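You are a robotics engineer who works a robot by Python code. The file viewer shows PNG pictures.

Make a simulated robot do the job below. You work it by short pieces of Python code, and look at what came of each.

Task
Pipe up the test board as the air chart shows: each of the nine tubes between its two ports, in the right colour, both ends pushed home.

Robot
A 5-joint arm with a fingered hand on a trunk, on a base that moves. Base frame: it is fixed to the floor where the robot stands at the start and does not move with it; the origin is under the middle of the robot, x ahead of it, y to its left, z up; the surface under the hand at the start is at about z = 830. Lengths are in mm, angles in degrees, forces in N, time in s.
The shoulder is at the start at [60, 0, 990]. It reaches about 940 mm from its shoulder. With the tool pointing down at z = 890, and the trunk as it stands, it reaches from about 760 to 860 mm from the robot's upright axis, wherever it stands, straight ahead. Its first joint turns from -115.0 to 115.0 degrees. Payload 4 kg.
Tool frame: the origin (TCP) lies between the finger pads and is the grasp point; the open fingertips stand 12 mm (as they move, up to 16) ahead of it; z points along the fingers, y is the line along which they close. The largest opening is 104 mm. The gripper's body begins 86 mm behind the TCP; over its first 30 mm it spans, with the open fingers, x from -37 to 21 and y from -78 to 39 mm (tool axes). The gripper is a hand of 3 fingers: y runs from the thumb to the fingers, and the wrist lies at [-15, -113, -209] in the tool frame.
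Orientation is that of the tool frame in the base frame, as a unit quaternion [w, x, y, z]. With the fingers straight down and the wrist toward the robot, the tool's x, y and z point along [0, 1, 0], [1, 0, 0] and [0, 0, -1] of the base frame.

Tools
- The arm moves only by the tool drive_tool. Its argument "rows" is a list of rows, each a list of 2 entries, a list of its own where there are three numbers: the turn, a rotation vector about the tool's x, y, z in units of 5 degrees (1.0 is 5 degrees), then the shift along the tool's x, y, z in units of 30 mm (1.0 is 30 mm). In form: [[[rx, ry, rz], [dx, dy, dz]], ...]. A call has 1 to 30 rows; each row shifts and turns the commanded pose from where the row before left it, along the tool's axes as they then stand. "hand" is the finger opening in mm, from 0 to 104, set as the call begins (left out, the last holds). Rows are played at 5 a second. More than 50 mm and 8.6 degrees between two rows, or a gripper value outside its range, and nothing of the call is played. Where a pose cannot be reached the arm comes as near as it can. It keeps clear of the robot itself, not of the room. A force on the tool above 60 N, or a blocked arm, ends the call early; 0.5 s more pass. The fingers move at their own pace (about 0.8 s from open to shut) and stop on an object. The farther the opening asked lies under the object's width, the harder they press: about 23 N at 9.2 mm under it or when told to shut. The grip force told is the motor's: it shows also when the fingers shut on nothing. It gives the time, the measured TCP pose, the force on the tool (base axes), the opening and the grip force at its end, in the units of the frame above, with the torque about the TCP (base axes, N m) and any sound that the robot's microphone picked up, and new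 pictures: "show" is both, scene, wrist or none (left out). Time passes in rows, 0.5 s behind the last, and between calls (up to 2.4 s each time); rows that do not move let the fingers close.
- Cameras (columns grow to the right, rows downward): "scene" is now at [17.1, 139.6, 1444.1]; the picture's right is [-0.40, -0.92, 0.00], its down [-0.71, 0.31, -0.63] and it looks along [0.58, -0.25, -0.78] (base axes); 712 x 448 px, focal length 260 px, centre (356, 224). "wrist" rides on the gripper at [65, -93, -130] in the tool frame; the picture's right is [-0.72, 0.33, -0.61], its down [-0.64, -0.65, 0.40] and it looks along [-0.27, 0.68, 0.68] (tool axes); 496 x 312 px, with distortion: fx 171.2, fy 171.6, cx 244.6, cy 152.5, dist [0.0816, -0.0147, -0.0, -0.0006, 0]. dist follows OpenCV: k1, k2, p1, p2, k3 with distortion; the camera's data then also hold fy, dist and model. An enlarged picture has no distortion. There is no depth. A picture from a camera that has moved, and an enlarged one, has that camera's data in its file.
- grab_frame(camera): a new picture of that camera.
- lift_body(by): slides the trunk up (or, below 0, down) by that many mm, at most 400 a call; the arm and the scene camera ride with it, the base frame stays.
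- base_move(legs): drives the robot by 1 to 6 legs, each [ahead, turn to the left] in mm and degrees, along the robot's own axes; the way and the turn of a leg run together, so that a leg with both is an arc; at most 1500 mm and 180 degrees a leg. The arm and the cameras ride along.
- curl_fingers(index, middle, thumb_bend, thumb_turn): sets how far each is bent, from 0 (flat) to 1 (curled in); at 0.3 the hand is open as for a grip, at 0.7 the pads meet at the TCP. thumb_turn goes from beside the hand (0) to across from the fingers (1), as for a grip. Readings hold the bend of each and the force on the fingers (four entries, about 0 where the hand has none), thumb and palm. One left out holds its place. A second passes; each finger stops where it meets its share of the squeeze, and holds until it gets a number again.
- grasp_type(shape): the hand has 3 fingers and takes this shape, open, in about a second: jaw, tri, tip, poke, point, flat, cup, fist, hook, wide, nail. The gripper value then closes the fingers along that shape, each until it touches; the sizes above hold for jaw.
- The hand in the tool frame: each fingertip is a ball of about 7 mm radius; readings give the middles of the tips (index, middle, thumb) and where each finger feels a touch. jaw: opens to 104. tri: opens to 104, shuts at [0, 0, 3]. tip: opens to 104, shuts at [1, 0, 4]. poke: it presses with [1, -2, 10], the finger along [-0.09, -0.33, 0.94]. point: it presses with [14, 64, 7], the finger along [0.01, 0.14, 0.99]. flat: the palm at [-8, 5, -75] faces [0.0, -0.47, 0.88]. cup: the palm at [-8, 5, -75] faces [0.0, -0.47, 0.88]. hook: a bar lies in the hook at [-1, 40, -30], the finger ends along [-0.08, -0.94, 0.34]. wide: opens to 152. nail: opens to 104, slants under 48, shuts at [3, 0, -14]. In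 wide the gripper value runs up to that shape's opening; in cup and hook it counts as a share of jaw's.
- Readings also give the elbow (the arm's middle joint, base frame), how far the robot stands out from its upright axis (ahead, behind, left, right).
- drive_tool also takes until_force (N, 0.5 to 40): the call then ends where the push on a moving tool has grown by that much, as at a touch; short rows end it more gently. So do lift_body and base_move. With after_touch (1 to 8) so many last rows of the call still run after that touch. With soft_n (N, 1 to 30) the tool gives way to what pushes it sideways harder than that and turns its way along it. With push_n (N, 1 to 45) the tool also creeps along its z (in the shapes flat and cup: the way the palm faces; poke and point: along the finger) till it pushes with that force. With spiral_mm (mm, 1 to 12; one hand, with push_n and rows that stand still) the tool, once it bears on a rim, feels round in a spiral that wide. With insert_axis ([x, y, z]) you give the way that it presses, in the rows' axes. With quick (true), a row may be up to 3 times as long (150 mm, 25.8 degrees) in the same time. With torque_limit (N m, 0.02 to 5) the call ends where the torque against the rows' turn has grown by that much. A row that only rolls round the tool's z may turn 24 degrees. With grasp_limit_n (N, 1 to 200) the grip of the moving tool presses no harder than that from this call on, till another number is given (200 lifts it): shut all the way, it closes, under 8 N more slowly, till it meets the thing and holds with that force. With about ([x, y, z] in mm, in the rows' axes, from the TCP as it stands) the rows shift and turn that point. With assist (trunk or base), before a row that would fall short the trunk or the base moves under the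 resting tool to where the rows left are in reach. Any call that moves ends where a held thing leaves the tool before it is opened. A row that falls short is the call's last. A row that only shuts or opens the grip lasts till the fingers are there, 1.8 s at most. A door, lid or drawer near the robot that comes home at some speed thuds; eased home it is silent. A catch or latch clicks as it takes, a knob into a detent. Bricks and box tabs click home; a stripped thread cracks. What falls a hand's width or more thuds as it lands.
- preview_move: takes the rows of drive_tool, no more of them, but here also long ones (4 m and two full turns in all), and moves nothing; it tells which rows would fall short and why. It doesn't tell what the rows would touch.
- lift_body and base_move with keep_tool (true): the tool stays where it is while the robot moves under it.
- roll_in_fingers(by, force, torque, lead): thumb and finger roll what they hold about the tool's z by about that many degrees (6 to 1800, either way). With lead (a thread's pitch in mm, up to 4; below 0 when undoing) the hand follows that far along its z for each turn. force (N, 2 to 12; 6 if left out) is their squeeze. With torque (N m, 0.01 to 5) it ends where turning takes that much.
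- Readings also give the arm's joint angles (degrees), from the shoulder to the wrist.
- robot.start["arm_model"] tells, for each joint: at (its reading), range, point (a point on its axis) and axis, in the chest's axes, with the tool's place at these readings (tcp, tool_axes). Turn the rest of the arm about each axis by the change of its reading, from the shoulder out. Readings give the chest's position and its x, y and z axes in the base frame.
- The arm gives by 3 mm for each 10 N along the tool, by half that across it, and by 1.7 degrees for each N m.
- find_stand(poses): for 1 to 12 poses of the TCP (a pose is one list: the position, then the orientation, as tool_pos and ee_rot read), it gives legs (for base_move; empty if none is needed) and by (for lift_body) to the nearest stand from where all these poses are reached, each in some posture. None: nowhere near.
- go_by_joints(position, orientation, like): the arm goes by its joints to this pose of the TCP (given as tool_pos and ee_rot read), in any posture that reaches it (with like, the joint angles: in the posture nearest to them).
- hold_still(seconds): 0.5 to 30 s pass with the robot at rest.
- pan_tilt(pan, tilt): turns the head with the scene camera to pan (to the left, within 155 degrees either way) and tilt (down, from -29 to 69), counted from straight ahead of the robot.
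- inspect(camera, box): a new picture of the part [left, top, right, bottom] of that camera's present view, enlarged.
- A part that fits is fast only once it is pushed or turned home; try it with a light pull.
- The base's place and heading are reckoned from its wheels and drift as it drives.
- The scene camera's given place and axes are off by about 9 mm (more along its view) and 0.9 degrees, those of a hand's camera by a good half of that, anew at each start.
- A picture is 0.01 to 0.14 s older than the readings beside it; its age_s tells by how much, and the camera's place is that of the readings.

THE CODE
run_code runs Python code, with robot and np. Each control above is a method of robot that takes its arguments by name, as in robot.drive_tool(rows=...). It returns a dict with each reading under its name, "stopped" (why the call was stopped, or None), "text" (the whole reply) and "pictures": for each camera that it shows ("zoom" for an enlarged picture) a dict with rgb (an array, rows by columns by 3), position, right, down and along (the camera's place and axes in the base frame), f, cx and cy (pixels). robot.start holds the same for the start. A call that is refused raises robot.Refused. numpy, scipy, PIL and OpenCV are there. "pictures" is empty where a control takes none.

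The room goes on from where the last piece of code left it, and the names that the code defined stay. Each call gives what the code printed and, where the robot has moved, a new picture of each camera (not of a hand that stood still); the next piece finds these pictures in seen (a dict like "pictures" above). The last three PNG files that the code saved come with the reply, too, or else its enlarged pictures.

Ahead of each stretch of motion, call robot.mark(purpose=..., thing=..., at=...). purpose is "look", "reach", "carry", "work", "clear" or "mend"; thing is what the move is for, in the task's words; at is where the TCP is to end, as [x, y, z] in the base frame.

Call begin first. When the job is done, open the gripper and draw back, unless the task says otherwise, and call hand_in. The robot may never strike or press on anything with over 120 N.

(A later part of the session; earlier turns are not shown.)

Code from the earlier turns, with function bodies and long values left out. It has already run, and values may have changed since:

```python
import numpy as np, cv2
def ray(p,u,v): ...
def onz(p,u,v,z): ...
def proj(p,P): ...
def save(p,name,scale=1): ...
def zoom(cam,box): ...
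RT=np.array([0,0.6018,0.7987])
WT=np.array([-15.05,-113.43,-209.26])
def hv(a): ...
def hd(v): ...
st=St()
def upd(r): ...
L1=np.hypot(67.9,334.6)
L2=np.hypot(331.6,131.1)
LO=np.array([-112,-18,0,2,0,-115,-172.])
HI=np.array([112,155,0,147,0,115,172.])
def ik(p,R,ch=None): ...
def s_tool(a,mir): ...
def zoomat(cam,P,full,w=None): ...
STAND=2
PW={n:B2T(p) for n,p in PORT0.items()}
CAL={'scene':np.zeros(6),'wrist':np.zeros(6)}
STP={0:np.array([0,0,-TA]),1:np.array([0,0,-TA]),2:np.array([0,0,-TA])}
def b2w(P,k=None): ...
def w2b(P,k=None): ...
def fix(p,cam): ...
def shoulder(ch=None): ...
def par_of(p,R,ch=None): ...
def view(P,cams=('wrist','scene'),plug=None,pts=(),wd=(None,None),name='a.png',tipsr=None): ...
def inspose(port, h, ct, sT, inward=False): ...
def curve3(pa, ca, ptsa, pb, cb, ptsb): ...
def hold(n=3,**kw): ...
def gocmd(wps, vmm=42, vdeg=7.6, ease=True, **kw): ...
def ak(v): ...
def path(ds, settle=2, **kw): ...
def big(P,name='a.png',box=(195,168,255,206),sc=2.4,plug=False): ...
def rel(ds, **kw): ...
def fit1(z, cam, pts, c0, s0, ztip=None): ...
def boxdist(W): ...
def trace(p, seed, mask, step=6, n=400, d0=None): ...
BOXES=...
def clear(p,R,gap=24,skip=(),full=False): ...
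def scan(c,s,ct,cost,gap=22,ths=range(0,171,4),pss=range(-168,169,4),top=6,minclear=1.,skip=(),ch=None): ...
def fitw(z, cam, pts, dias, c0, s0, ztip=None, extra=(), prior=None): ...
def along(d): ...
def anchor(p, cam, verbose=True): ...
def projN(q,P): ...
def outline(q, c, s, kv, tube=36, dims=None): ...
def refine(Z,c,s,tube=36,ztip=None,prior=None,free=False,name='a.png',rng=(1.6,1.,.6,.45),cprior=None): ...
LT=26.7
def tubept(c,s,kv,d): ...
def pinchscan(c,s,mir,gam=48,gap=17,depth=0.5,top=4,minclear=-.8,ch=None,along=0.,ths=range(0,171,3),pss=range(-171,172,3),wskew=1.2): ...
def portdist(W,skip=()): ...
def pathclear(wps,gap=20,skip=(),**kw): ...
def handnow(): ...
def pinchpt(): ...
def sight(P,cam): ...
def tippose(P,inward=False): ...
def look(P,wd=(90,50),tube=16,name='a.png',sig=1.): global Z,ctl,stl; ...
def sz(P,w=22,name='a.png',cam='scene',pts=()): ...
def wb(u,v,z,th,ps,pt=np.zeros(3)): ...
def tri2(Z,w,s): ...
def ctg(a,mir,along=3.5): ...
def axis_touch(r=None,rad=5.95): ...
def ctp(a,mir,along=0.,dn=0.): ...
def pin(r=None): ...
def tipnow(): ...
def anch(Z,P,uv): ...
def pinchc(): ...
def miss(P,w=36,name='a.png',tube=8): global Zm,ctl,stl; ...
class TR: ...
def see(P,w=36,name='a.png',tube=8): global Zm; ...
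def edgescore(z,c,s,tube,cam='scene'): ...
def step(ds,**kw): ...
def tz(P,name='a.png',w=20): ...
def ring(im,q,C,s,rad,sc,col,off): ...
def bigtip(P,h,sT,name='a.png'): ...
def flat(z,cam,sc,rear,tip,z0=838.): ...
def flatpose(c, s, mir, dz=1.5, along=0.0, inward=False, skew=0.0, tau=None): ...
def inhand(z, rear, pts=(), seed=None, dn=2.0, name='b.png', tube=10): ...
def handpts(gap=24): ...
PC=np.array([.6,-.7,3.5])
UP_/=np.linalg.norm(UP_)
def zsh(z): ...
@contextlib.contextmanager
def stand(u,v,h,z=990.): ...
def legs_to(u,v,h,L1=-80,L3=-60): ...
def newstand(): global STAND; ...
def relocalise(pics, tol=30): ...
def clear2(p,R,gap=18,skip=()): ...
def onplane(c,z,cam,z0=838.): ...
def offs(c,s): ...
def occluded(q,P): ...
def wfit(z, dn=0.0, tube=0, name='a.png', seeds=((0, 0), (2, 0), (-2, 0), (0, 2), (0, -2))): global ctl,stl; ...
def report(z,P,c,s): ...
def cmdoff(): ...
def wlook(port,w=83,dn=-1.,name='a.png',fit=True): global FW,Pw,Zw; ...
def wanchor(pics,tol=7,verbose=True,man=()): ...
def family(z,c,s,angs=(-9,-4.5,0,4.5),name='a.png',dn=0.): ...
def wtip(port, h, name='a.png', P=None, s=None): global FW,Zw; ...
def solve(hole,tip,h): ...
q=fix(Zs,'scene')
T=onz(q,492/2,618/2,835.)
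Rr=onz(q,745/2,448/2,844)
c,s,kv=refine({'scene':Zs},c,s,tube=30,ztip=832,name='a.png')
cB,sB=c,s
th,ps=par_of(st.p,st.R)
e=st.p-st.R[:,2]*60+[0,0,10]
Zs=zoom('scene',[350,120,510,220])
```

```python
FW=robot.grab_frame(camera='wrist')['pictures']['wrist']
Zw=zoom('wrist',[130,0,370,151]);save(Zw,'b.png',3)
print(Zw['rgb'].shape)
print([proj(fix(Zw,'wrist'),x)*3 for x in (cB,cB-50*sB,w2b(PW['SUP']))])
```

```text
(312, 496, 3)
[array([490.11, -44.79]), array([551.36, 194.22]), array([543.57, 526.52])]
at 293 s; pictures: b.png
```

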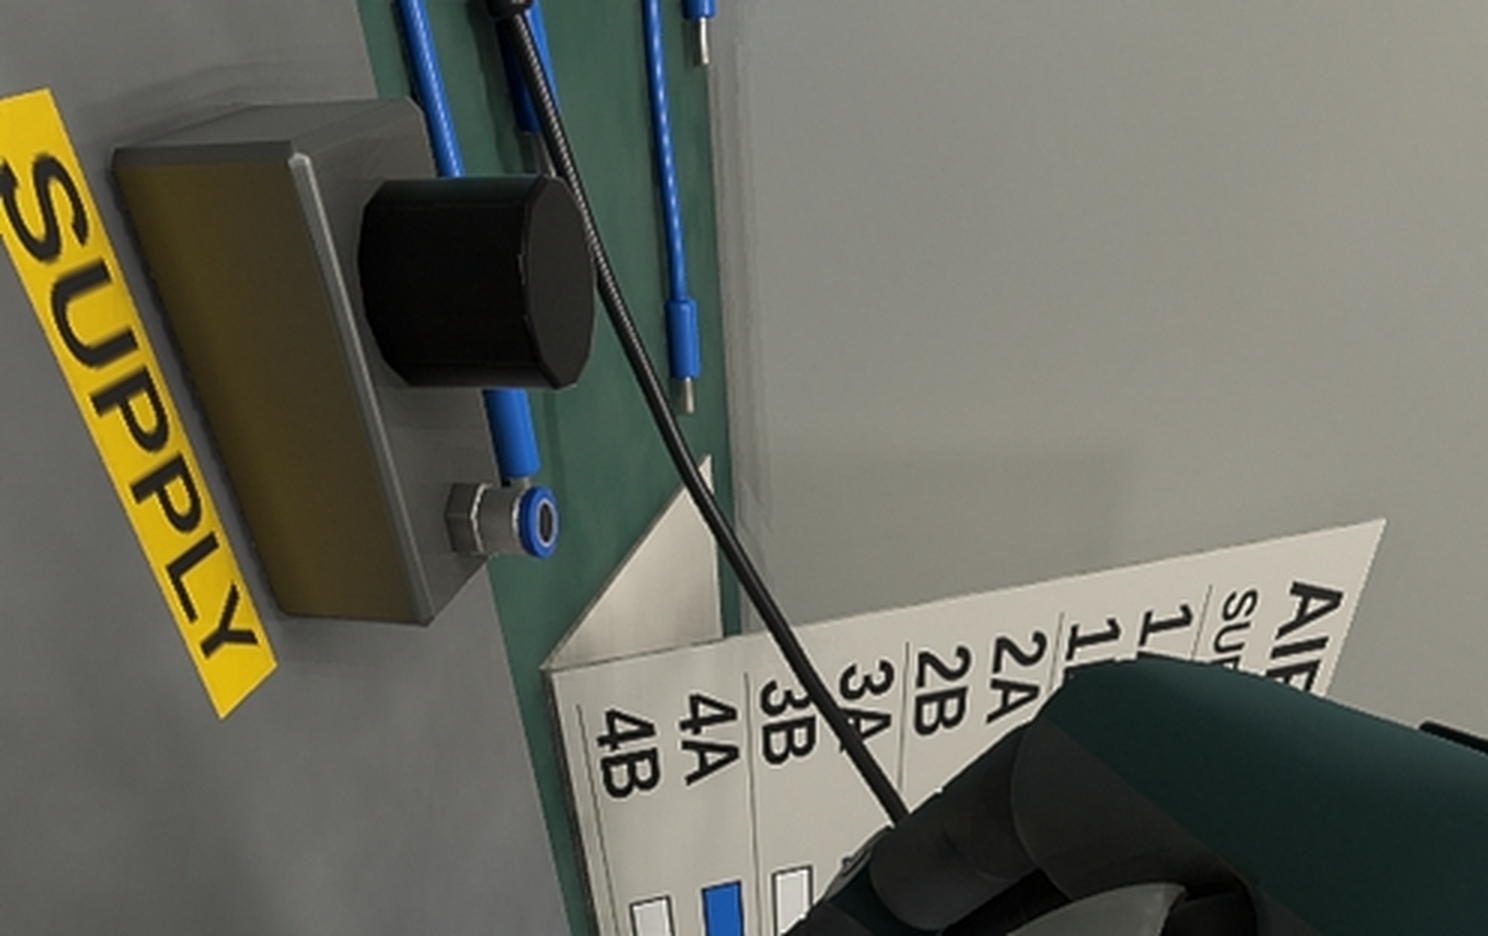

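```python
pa=[(368/2,543/2),(400/2,522/2),(450/2,487/2),(520/2,432/2),(600/2,383/2),(680/2,335/2),(760/2,295/2),(830/2,265/2)]
pb=[(x/3,y/3) for x,y in [(505,-20),(515,15),(545,110),(575,200),(610,295),(680,450),(745,570),(820,700),(905,825)]]
C=curve3(Zs,'scene',pa,Zw,'wrist',pb)
for x in C: print(b2w(x[:3]),round(x[3],1))
print(BOXES)
for (u,v,h) in [(790,-300,20),(775,-275,26),(760,-260,32),(760,-320,18),(740,-300,24),(720,-300,26)]:
    c=w2b(np.array([u,v,841.]));s=hv(h-STP[STAND][2])
    p,R,tau,sk=flatpose(c,s,True,0);print(u,v,h,'tau %.0f'%tau,ik(p,R),par_of(p,R),clear(p,R,24))
```

```text
[ 742.69 -225.64  844.49] 0.0
[ 743.78 -243.58  847.99] 0.0
[ 745.67 -271.92  854.53] 0.0
[ 747.68 -310.89  867.55] 0.2
[ 736.53 -343.17  887.54] 0.1
[ 721.93 -370.35  909.43] 0.3
[ 701.15 -390.56  932.64] 0.2
[ 679.52 -401.83  952.99] 0.3
[([595, -303, 841], [632, -228, 872]), ([602, -266, 841], [630, -238, 899]), ([415, -565, 841], [590, -368, 857]), ([425, -558, 841], [590, -412, 880]), ([545, -558, 841], [592, -412, 886]), ([458, -320, 841], [484, -210, 863]), ([463, -215, 841], [478, -165, 859]), ([349, -322, 841], [378, -210, 867]), ([355, -215, 841], [372, -165, 862]), ([535, -740, 841], [573, -612, 880]), ([545, -790, 841], [563, -740, 868]), ([360, -745, 841], [392, -618, 868]), ([367, -790, 841], [384, -745, 862]), ([705, -850, 832], [900, -405, 1100])]
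790 -300 20 tau 40 (array([-12.47,  83.53,   0.  ,  12.3 ,   0.  ,  31.53,  53.44]), np.float64(0.002637404244257402), False) (np.float64(37.35487756038766), np.float64(53.444191974174295)) (0.3, [0.0, -23.0, 10.0])
775 -275 26 tau 32 (array([-13.38,  82.2 ,   0.  ,  12.3 ,   0.  ,  37.  ,  45.44]), np.float64(0.0028808167154923915), False) (np.float64(41.496742308195024), np.float64(45.44434520138265)) (-0.3, [0.0, -23.0, 10.0])
760 -260 32 tau 26 (array([-13.84,  81.17,   0.  ,  12.3 ,   0.  ,  41.24,  37.35]), np.float64(0.0030640065247288036), False) (np.float64(44.70790973193715), np.float64(37.348493508856166)) (-0.7, [0.0, -23.0, 10.0])
760 -320 18 tau 40 (array([-10.37,  83.5 ,   0.  ,  12.3 ,   0.  ,  31.65,  53.29]), np.float64(0.0027982525554223646), False) (np.float64(37.44589409832622), np.float64(53.28811173831478)) (0.3, [0.0, -23.0, 10.0])
740 -300 24 tau 31 (array([-10.8 ,  82.05,   0.  ,  12.3 ,   0.  ,  37.54,  44.57]), np.float64(0.003124997728192166), False) (np.float64(41.88777348212591), np.float64(44.5710822515917)) (-0.3, [0.0, -23.0, 10.0])
720 -300 26 tau 28 (array([-10.11,  81.49,   0.  ,  12.3 ,   0.  ,  39.73,  40.61]), np.float64(0.0033083700886076058), False) (np.float64(43.52267091098892), np.float64(40.6106772851568)) (-0.6, [0.0, -23.0, 10.0])
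at 293 s; pictures: none, as the robot has not moved
```

```python
Zl=zoom('scene',[240,170,400,270]);save(Zl,'a.png',2)
```

```text
at 293 s; pictures: a.png
```

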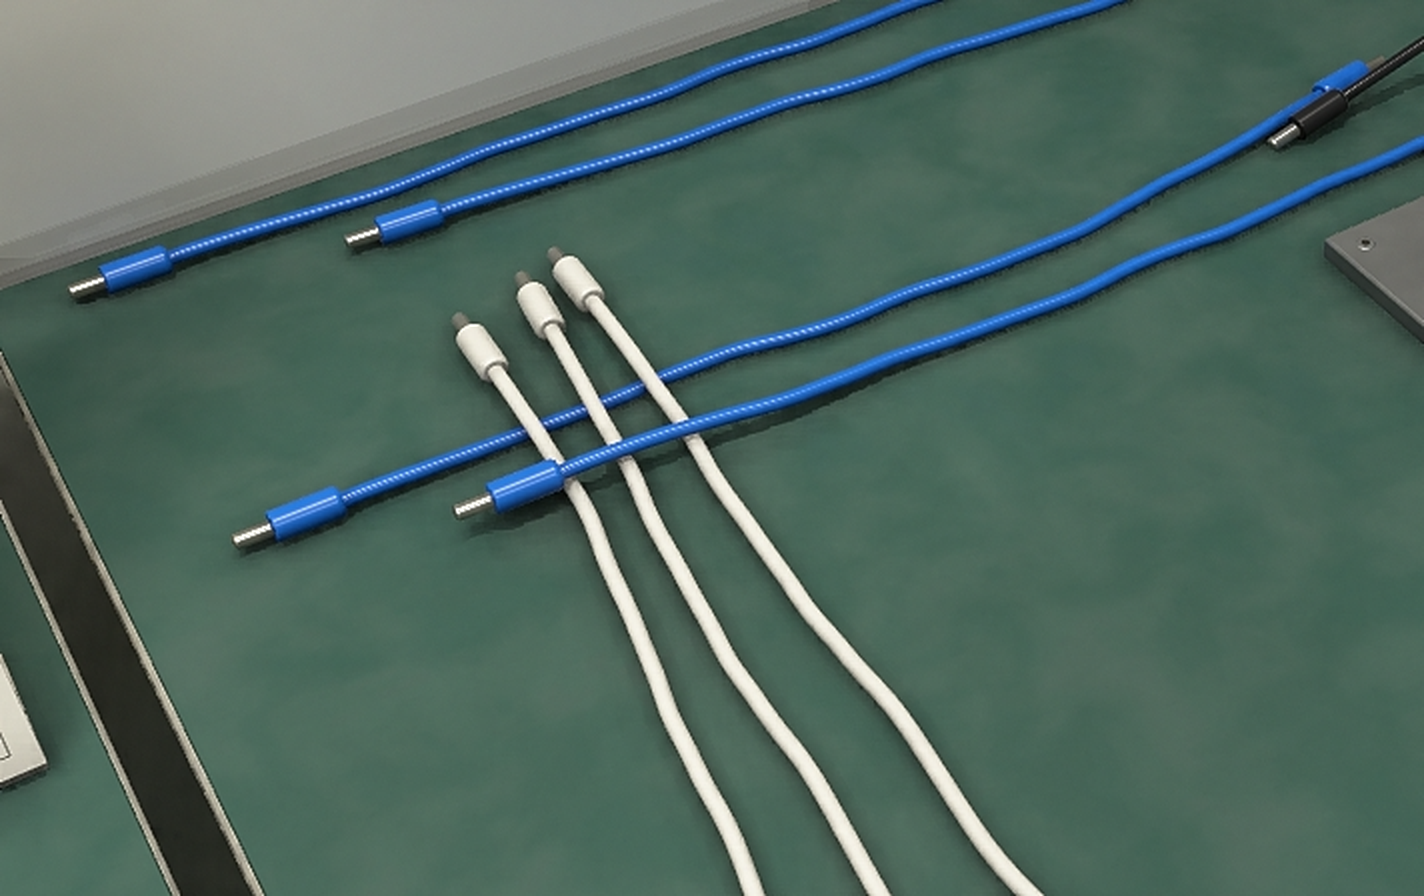

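```python
b4L,b4s=flat(Zl,'scene',2,(562,473),(458,511),846.)
b4Lb=b2w(b4L);b4h=hd(b4s)+STP[STAND][2];print(b4Lb,b4h)
b3L,b3s=flat(Zl,'scene',2,(342,502),(237,541),838.)
LG=legs_to(-6,-142,-10,60,40)+[[46.,0.]];print(LG)
sh=shoulder();Pt=sh+hv(hd(st.p-sh)+4)*500;Pt[2]=1085
W=[np.r_[st.p*.75+Pt*.25+[0,18,30],35,-48],np.r_[Pt,48,0]]
P=pathclear(W)
```

```text
len 39.0 board [712.85 167.65 846.  ] hd base 80 rel radial 88 dist 714
[712.85 167.65 846.  ] 86.73592891088836
len 38.3 board [749.49 237.66 838.  ] hd base 81 rel radial 83 dist 753
[[60.0, -45.11067617001143], [282.1216861118049, 0.0], [40.0, 81.38836939977881], [46.0, 0.0]]
n 11 all ok True qmin [ -5.  -4.   0.  86.   0.   2. -55.] qmax [ -3.  33.   0. 108.   0.  34.  -0.]
[66.0, 89.5, 114.3, 136.4, 154.8, 165.0, 175.4, 185.0, 193.3, 196.7, 197.2]
at 293 s; pictures: none, as the robot has not moved
```

```python
robot.mark(purpose='clear',thing='black tube, plug in P',at=Pt.round(1).tolist())
r=gocmd(W)
robot.mark(purpose='reach',thing='blue tube for 4A - JAW OUT',at=b4L.round(1).tolist())
r=upd(robot.base_move(legs=LG));print(r['stopped'],st.base,r['clock']);newstand()
print(b2w(np.r_[st.base[:2],0]),st.base[2]+STP[STAND][2])
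```

```text
t 296 stop None pos [ 358.7 -175.1 1086.4] err [-0.46 -0.56  1.4 ] rot err 0.3 F [1.2, -0.2, -0.3] gap 25.0 grip 0.1
None [  25.5 -128.   -13.2] 303.8
[  38.92 -141.19    0.  ] -6.777693229767389
at 304 s; pictures: scene, wrist
```

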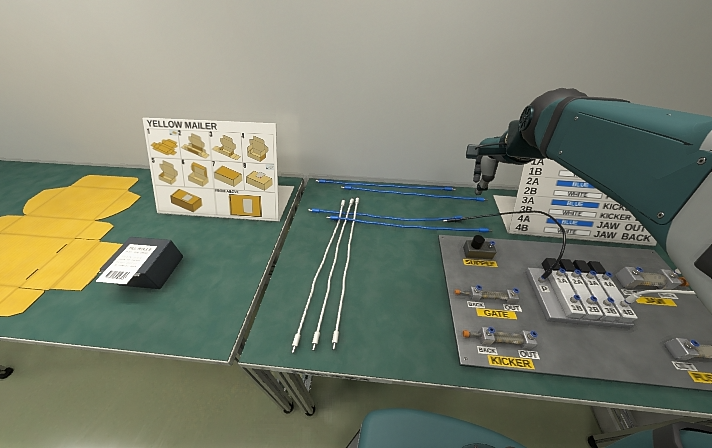

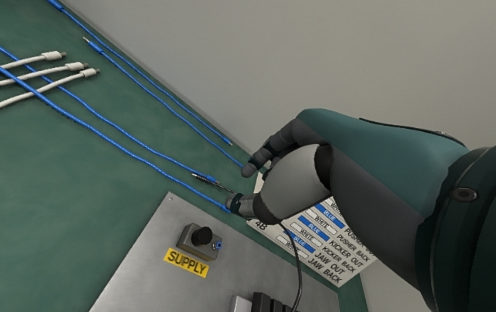

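```python
Z1=zoom('scene',[450,225,570,300]);Z2=zoom('scene',[455,285,575,360]);Z3=zoom('scene',[540,255,660,330])
relocalise([(Z1,'scene'),(Z2,'scene'),(Z3,'scene')])
Z=view(w2b(b4Lb),plug=(w2b(b4Lb),hv(b4h-STP[STAND][2])),wd=(83,60))
```

```text
[('GO', np.float64(0.1)), ('GB', np.float64(0.1)), ('1A', np.float64(0.1)), ('SUP', np.float64(0.1)), ('KO', np.float64(0.1)), ('KB', np.float64(0.1)), ('GO', np.float64(0.0)), ('GB', np.float64(0.1)), ('3B', np.float64(0.1)), ('2B', np.float64(0.1)), ('1B', np.float64(0.0)), ('4A', np.float64(0.1)), ('3A', np.float64(0.1)), ('2A', np.float64(0.1)), ('1A', np.float64(0.1)), ('JO', np.float64(0.1))] [  6.32 -23.58   5.18] base at [  43.26 -148.75    0.  ] hd -8.0
at 304 s; pictures: a.png
```

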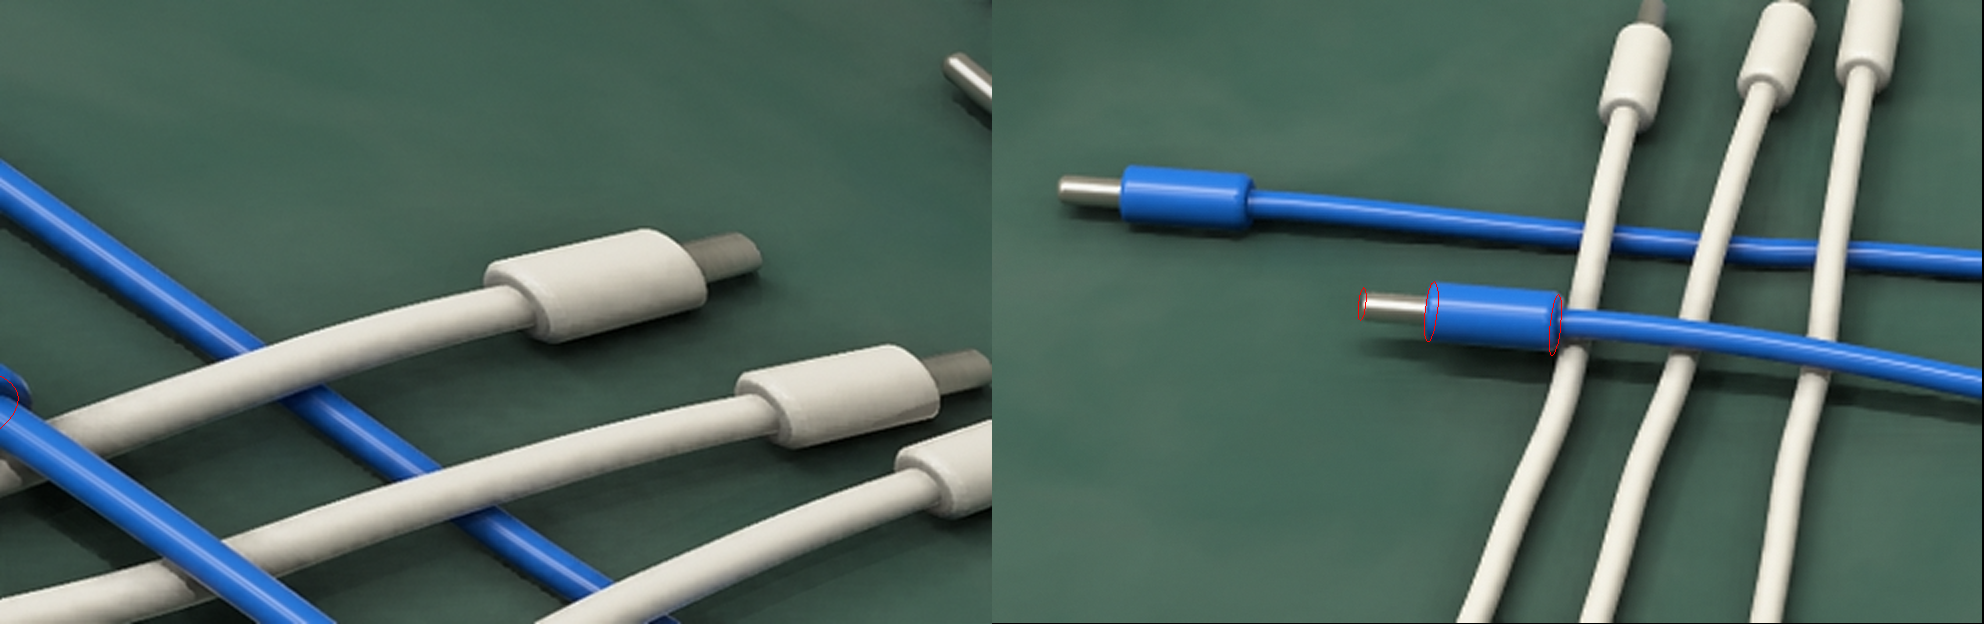

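```python
c=w2b(b4Lb);s=hv(b4h-STP[STAND][2])
for sk in (0,-8,-12,-15):
    p,R,tau,_=flatpose(c,s,True,0,-1,skew=sk);print(sk,'tau %.0f'%tau,np.round(ak(R.T@s)),ik(p,R),np.round(par_of(p,R)),clear(p,R,24))
def camb(p,R): return b2w(p+R@np.array([68,-100,-137.]))
for port in ('JO','4A'):
  for a in (40,50,55):
    p,R=inspose(port,-13,ctp(a,True,1),s_tool(a,True));print(port,a,ik(p,R),np.round(par_of(p,R)),clear2(p,R,14,(port,)),'cam',camb(p,R).round(),'wrist',b2w(p+R@WT).round(),'zhd %.0f'%(hd(R[:,2])+STP[STAND][2]))
Zj=zoom('scene',[540,200,712,308]);save(Zj,'a.png',2)
```

```text
0 tau 28 [62. -3.] (array([-33.02,  38.22,   0.  ,  93.99,   0.  ,   1.14,  41.01]), np.float64(-0.0031736966391132096), True) [43. 41.] (4.5, [0.0, -23.0, 10.0])
-8 tau 39 [ 51. -12.] (array([-32.76,  37.79,   0.  ,  99.54,   0.  ,  -9.68,  52.9 ]), np.float64(-0.0026228378807577357), True) [38. 53.] (5.3, [0.0, -23.0, 10.0])
-12 tau 46 [ 44. -16.] (array([-32.69,  38.19,   0.  , 102.75,   0.  , -17.56,  59.64]), np.float64(-0.0021905957393641936), True) [33. 60.] (5.9, [0.0, -23.0, 10.0])
-15 tau 53 [ 37. -19.] (array([-32.65,  39.12,   0.  , 105.26,   0.  , -25.33,  65.36]), np.float64(-0.0017284871141993246), True) [29. 65.] (6.6, [0.0, -23.0, 10.0])
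JO 40 (array([ 36.44,  25.39,   0.  , 103.64,   0.  ,  -1.32, -54.35]), np.float64(0.011207956097006467), True) [ 38. -54.] (25.4, 37.4, [0.0, -20.0, -13.0]) cam [ 461. -476.  977.] wrist [ 447. -492. 1086.] zhd -94
JO 50 (array([ 35.99,  24.84,   0.  , 109.35,   0.  , -13.3 , -63.21]), np.float64(0.00931224515984008), True) [ 31. -63.] (26.0, 31.4, [68.0, -100.0, -137.0]) cam [ 447. -476.  952.] wrist [ 434. -474. 1062.] zhd -89
JO 55 (array([ 35.81,  25.04,   0.  , 111.92,   0.  , -19.7 , -67.15]), np.float64(0.008174563721945754), True) [ 27. -67.] (26.0, 19.2, [68.0, -100.0, -137.0]) cam [ 442. -477.  938.] wrist [ 428. -466. 1048.] zhd -86
4A 40 (array([ 31.93,  14.46,   0.  , 119.87,   0.  ,  -6.61, -54.36]), np.float64(0.011011915258643645), True) [ 38. -54.] (22.0, 29.2, [0.0, -20.0, -13.0]) cam [ 426. -397.  979.] wrist [ 413. -414. 1088.] zhd -89
4A 50 (array([ 31.42,  14.4 ,   0.  , 125.12,   0.  , -18.64, -63.21]), np.float64(0.009165935880401354), True) [ 31. -63.] (22.3, 28.3, [0.0, -20.0, -13.0]) cam [ 412. -398.  954.] wrist [ 398. -398. 1064.] zhd -84
4A 55 (array([ 31.22,  14.91,   0.  , 127.52,   0.  , -25.18, -67.15]), np.float64(0.008043844806323464), True) [ 27. -67.] (22.3, 27.4, [2.0, 31.0, -15.0]) cam [ 406. -400.  940.] wrist [ 391. -391. 1050.] zhd -82
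at 304 s; pictures: a.png
```

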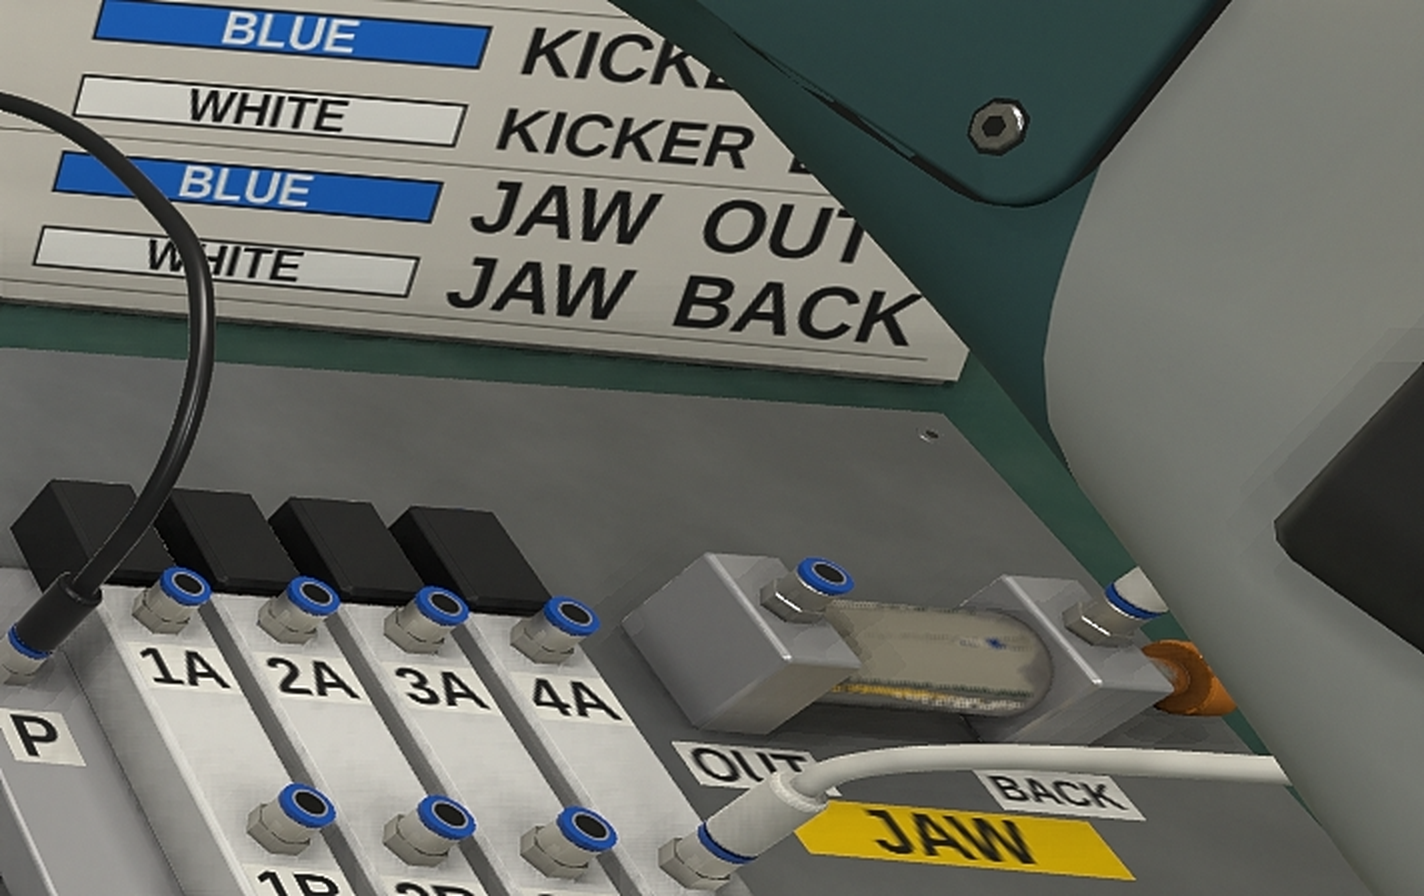

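```python
pg,Rg,tau,_=flatpose(c,s,True,0,-1,skew=-10);print(tau,np.round(ak(Rg.T@s)))
pre=pg-Rg[:,2]*30+[0,0,4];thg,psg=par_of(pg,Rg)
W=[np.r_[pg-Rg[:,2]*95+[0,0,25],thg+1,psg-6],np.r_[pre,thg,psg]]
P=pathclear(W,26)
robot.mark(purpose='reach',thing='blue tube for 4A - JAW OUT',at=pg.round(1).tolist())
r=gocmd(W,hand=26)
Z=view(c,plug=(c,s),wd=(83,60))
```

```text
42.42710774904436 [ 48. -14.]
n 12 all ok True qmin [-31.  -3.   0. 104.   0. -12.   4.] qmax [ -5.  33.   0. 110.   0.  33.  56.]
[185.8, 198.5, 215.2, 205.0, 188.9, 170.0, 148.6, 125.1, 99.8, 69.3, 43.8, 31.7]
t 307 stop None pos [711.5 103.2 873.2] err [-1.02 -0.98 -1.12] rot err 0.3 F [0.1, 0.3, -0.2] gap 26.7 grip 0.1
at 307 s; pictures: scene, wrist, a.png
```

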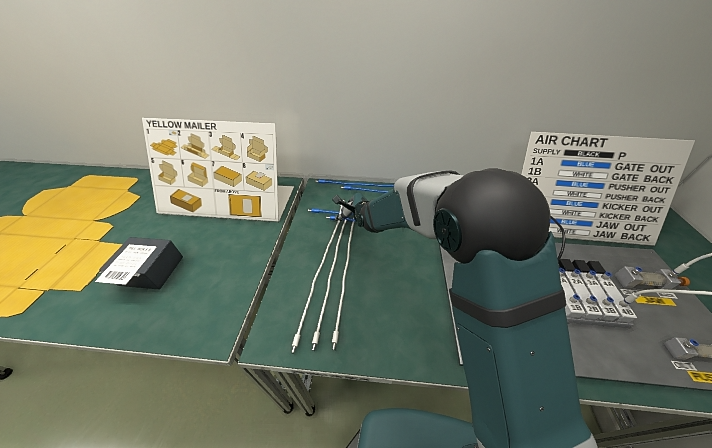

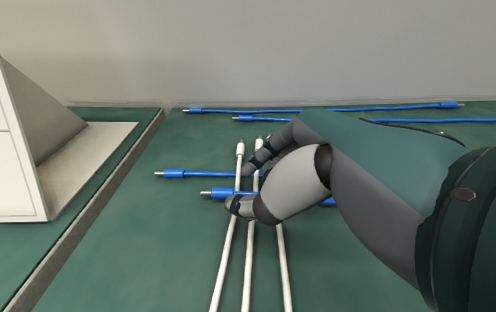

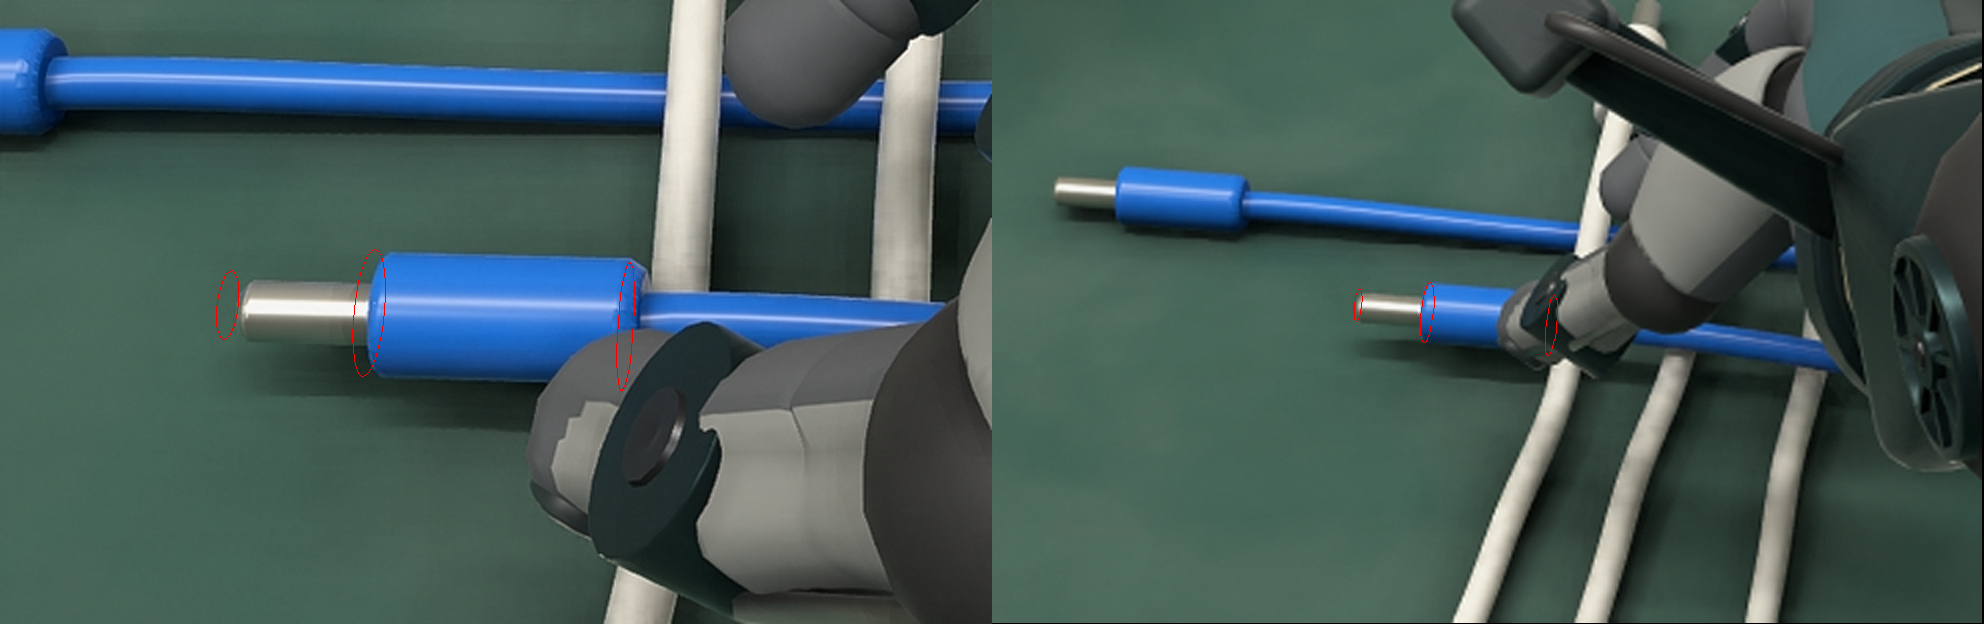

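```python
c2=c-1.3*s+[0,0,-.5]
d=(c2-1*s)-(st.p+st.R@PC);print(d)
r=rel([d*.35+[0,0,1.5],d*.35,d*.2+[0,0,-1],d*.1+[0,0,-.5]],hand=22)
r=hold(1,hand=0,grasp_limit_n=11)
pin()
Z=view(c2,cams=('wrist',),plug=(c2,s),wd=(83,))
```

```text
[  8.58  18.4  -25.5 ]
t 308 None pos [721.6 119.1 848.3] F [-0.4, -0.5, 0.2] None fing [0.0, 0.1, 0.0, 0.1, 0.0, 0.0] []
t 310 None gap 8.1 grip 0.0 [0.0, 0.1, 0.1, 0.0, 0.0, 0.0] [[2.2, 5.4, 1.9], [-9.0, -3.2, -54.2], [1.1, -7.0, 1.1]] None [0.11, -0.04, 0.12]
no pinch [[2.2, 5.4, 1.9], [1.1, -7.0, 1.1]] None [0.0, 0.1, 0.1, 0.0, 0.0, 0.0]
at 310 s; pictures: scene, wrist, a.png
```

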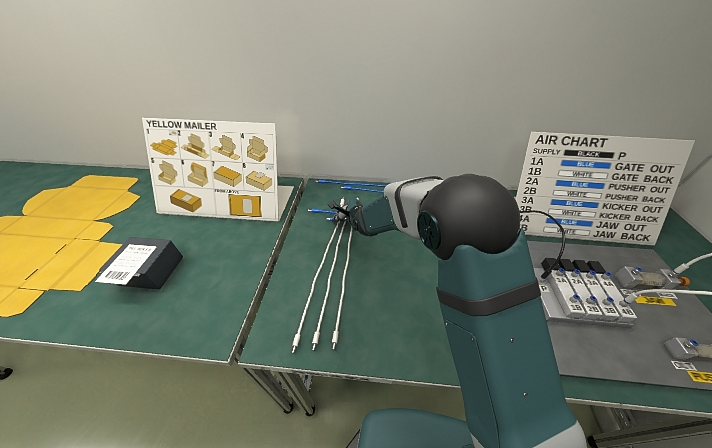

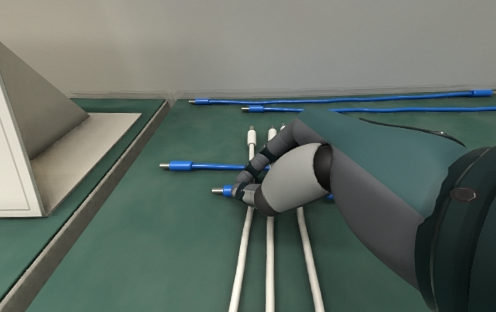

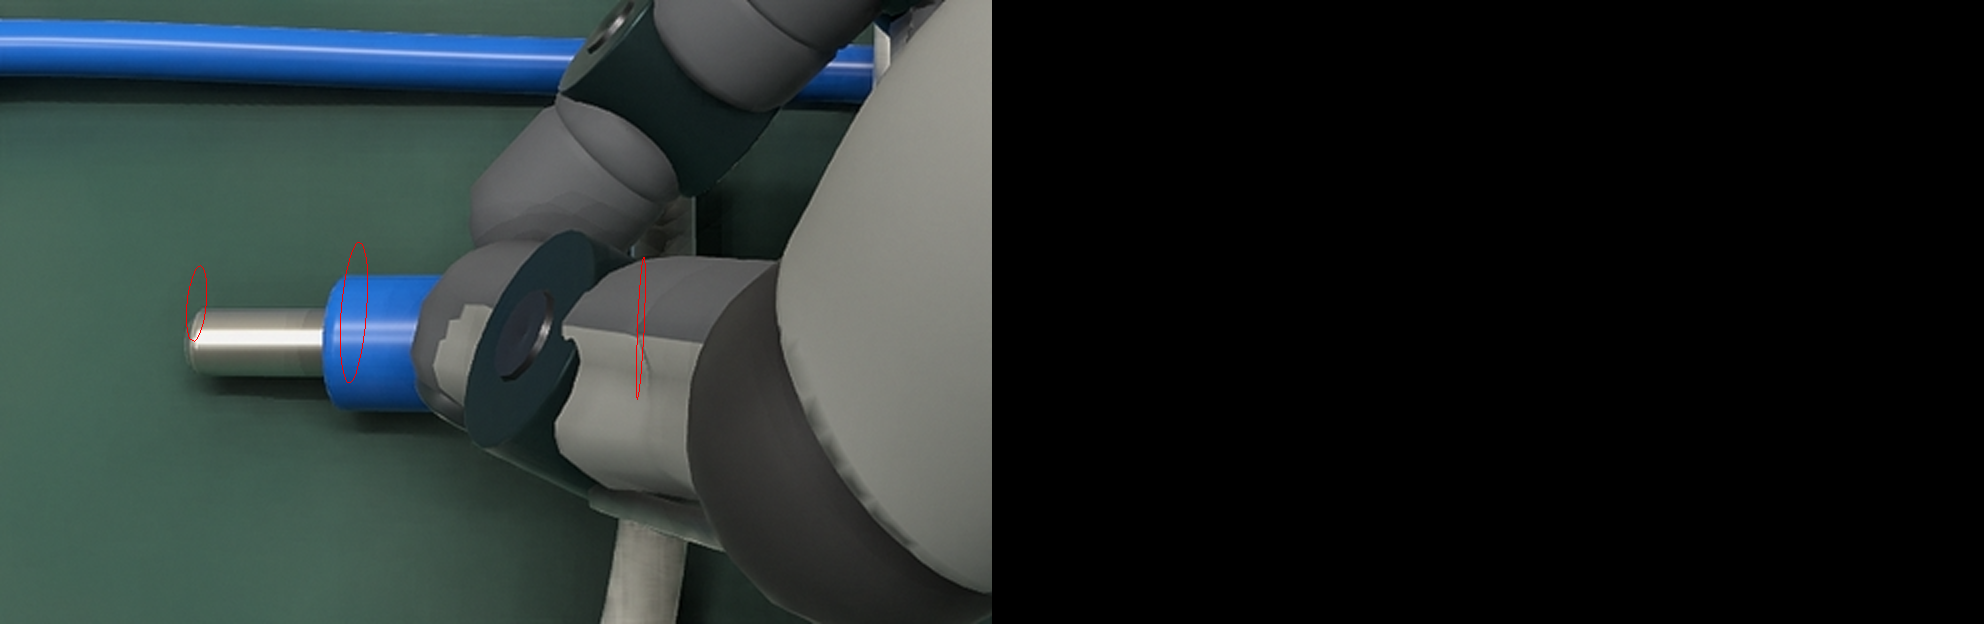

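```python
Zw1=Z['wrist'];Z=view(c2,cams=('wrist','scene'),plug=(c2+[0,0,-4],s),wd=(60,40),tipsr=7)
print(pinchc(),CAL)
```

```text
[721.62 121.47 848.81] {'scene': array([ 0.14,  8.88, 21.97, -0.03,  0.37,  0.21]), 'wrist': array([-1.44, -0.36, -4.19, -0.41,  0.08, -0.24])}
at 310 s; pictures: a.png
```

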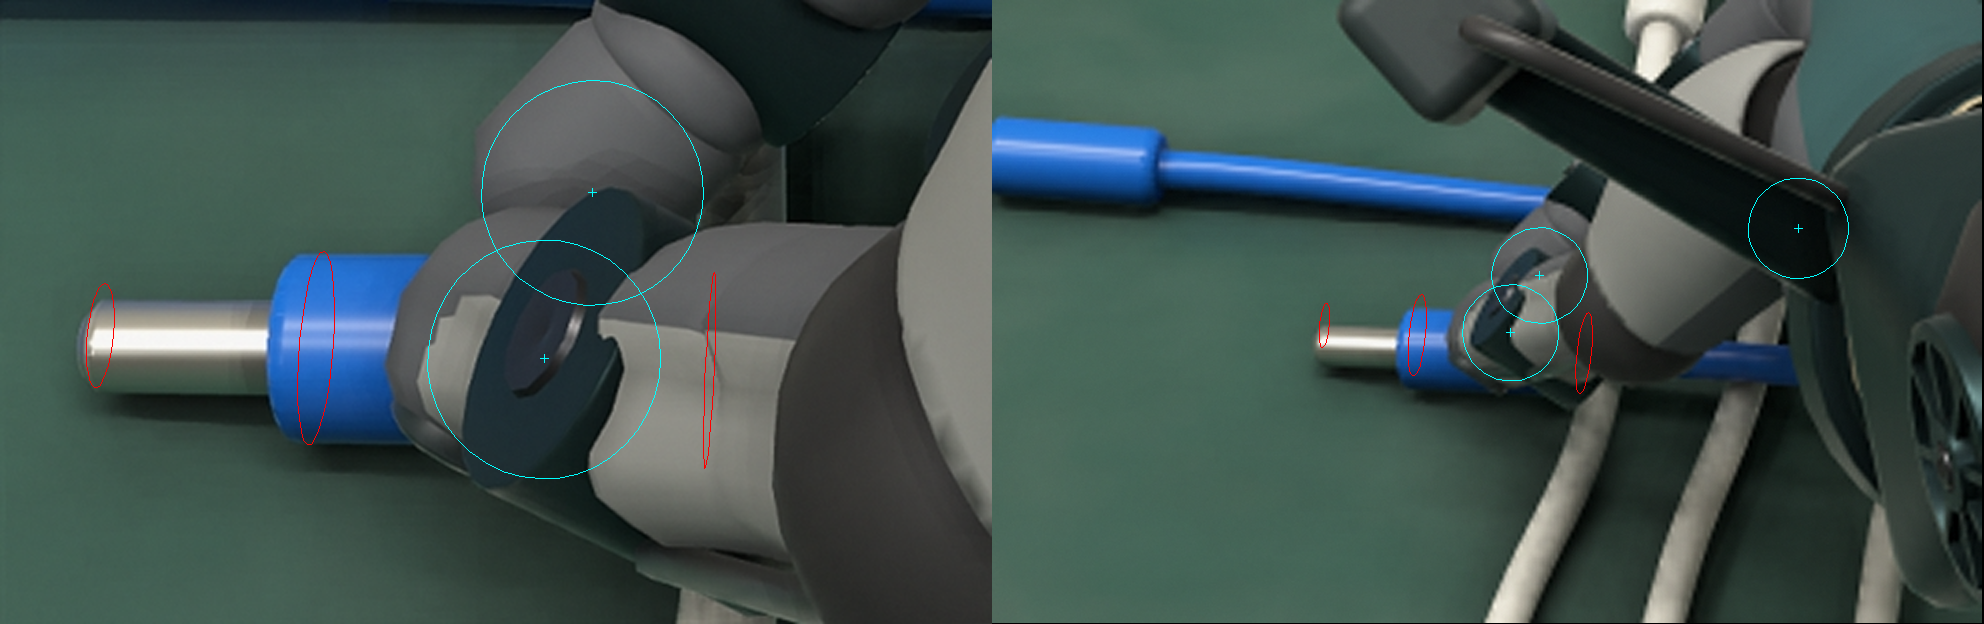

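```python
robot.mark(purpose='mend',thing='blue tube for 4A - JAW OUT, pinch was too high',at=(st.p+[0,0,-3]).round(1).tolist())
r=rel([[0,0,0],[0,0,0],[.5,0,-1.7],[.5,0,-1.7]],hand=21)
print(st.r['fingertips'],st.p+st.R@PC)
Z=view(c2,cams=('wrist','scene'),plug=(c2+[0,0,-2],s),wd=(83,60),tipsr=7)
```

```text
t 312 None pos [722.3 120.6 846.1] F [-0.6, 0.7, 0.5] None fing [0.0, 0.0, 0.1, 0.0, 0.0, 0.0] []
[[0.1, 18.3, 3.1], [-7.4, -3.9, -46.6], [-0.2, -18.2, 3.5]] [722.74 123.46 843.93]
at 312 s; pictures: scene, wrist, a.png
```

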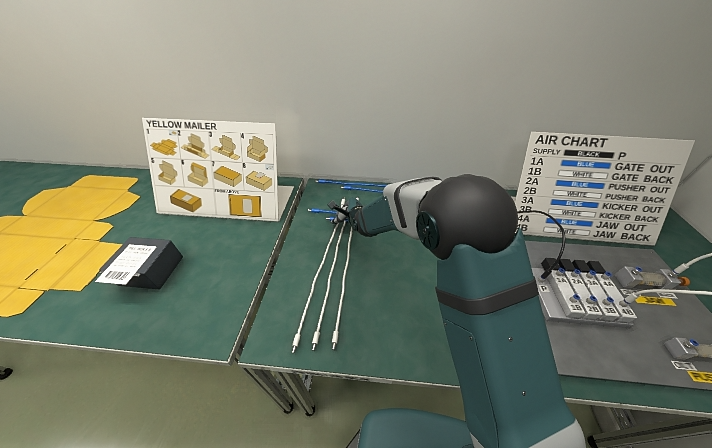

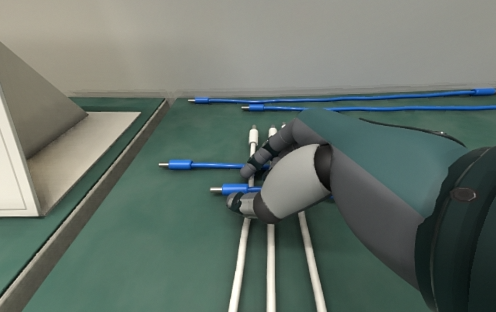

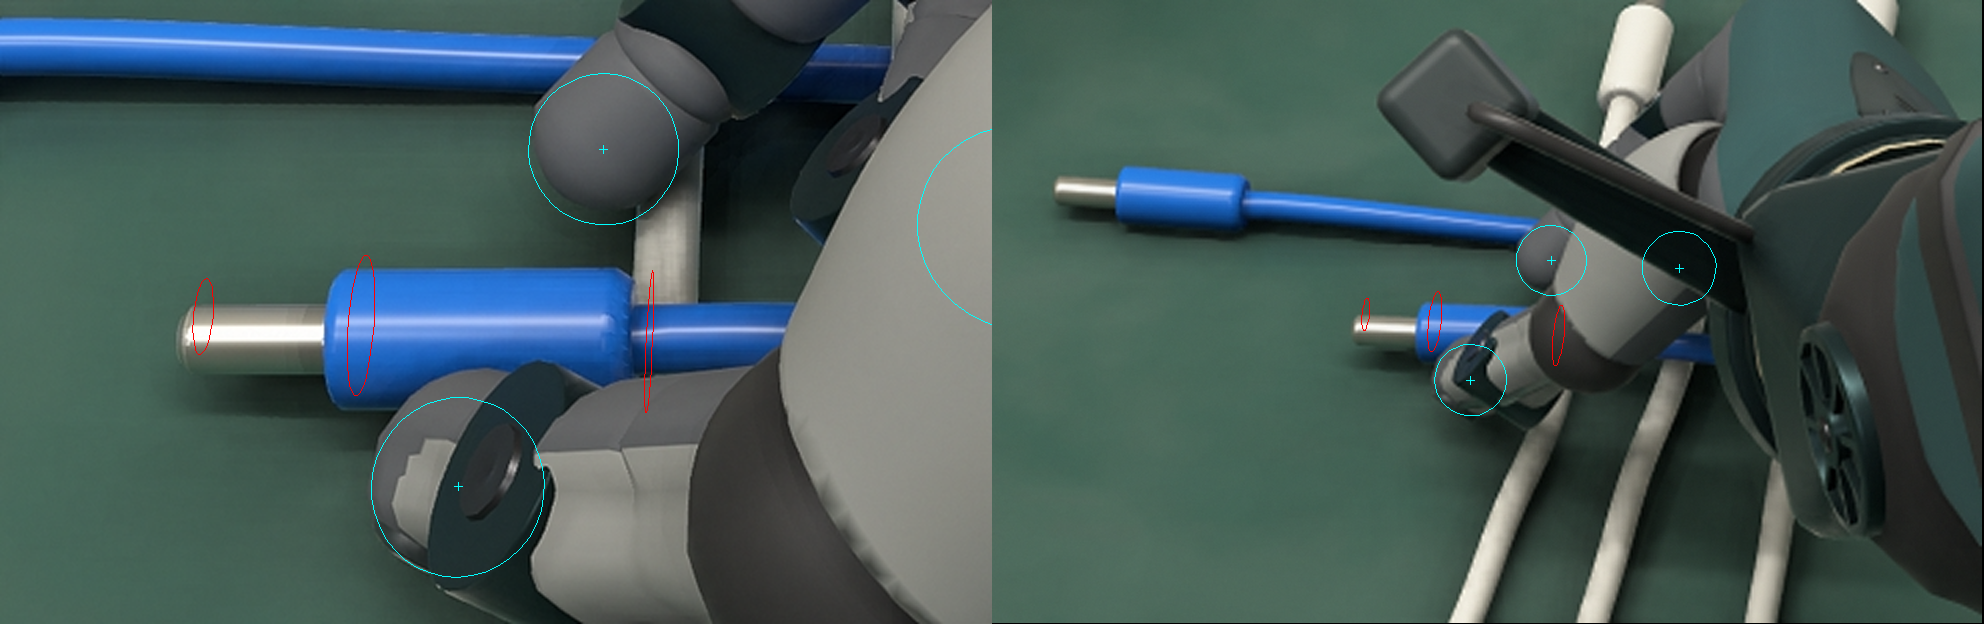

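```python
cw,sw,kv=refine({'wrist':Z['wrist']},c2+[0,0,-3.5]+1.8*s,s+[0,0,-.08],tube=12,name='b.png')
print(b2w(cw),pinchc(),offs(cw,sw))
Zs=zoomat('scene',c2+s*40+[18,0,0],fix(robot.grab_frame(camera='scene')['pictures']['scene'],'scene'),36)
a=(255*(Zs['rgb']/255.)**.7).astype(np.uint8);save(dict(rgb=a),'a.png',2)
```

```text
cost 12 n [46] c [720.52 127.18 843.22] hd 80 pitch -8 sd [0.62 0.15 0.85] [1.  1.2] 
outward -0.1 along 4.1 toward index -4.2 skew -13 a,k [ 40. -13.]
[712.43 168.08 843.22] [723.2  122.61 843.64] (np.float64(-0.0821136504068182), array([-0.03, -0.13, -0.99]))
at 312 s; pictures: b.png, a.png
```

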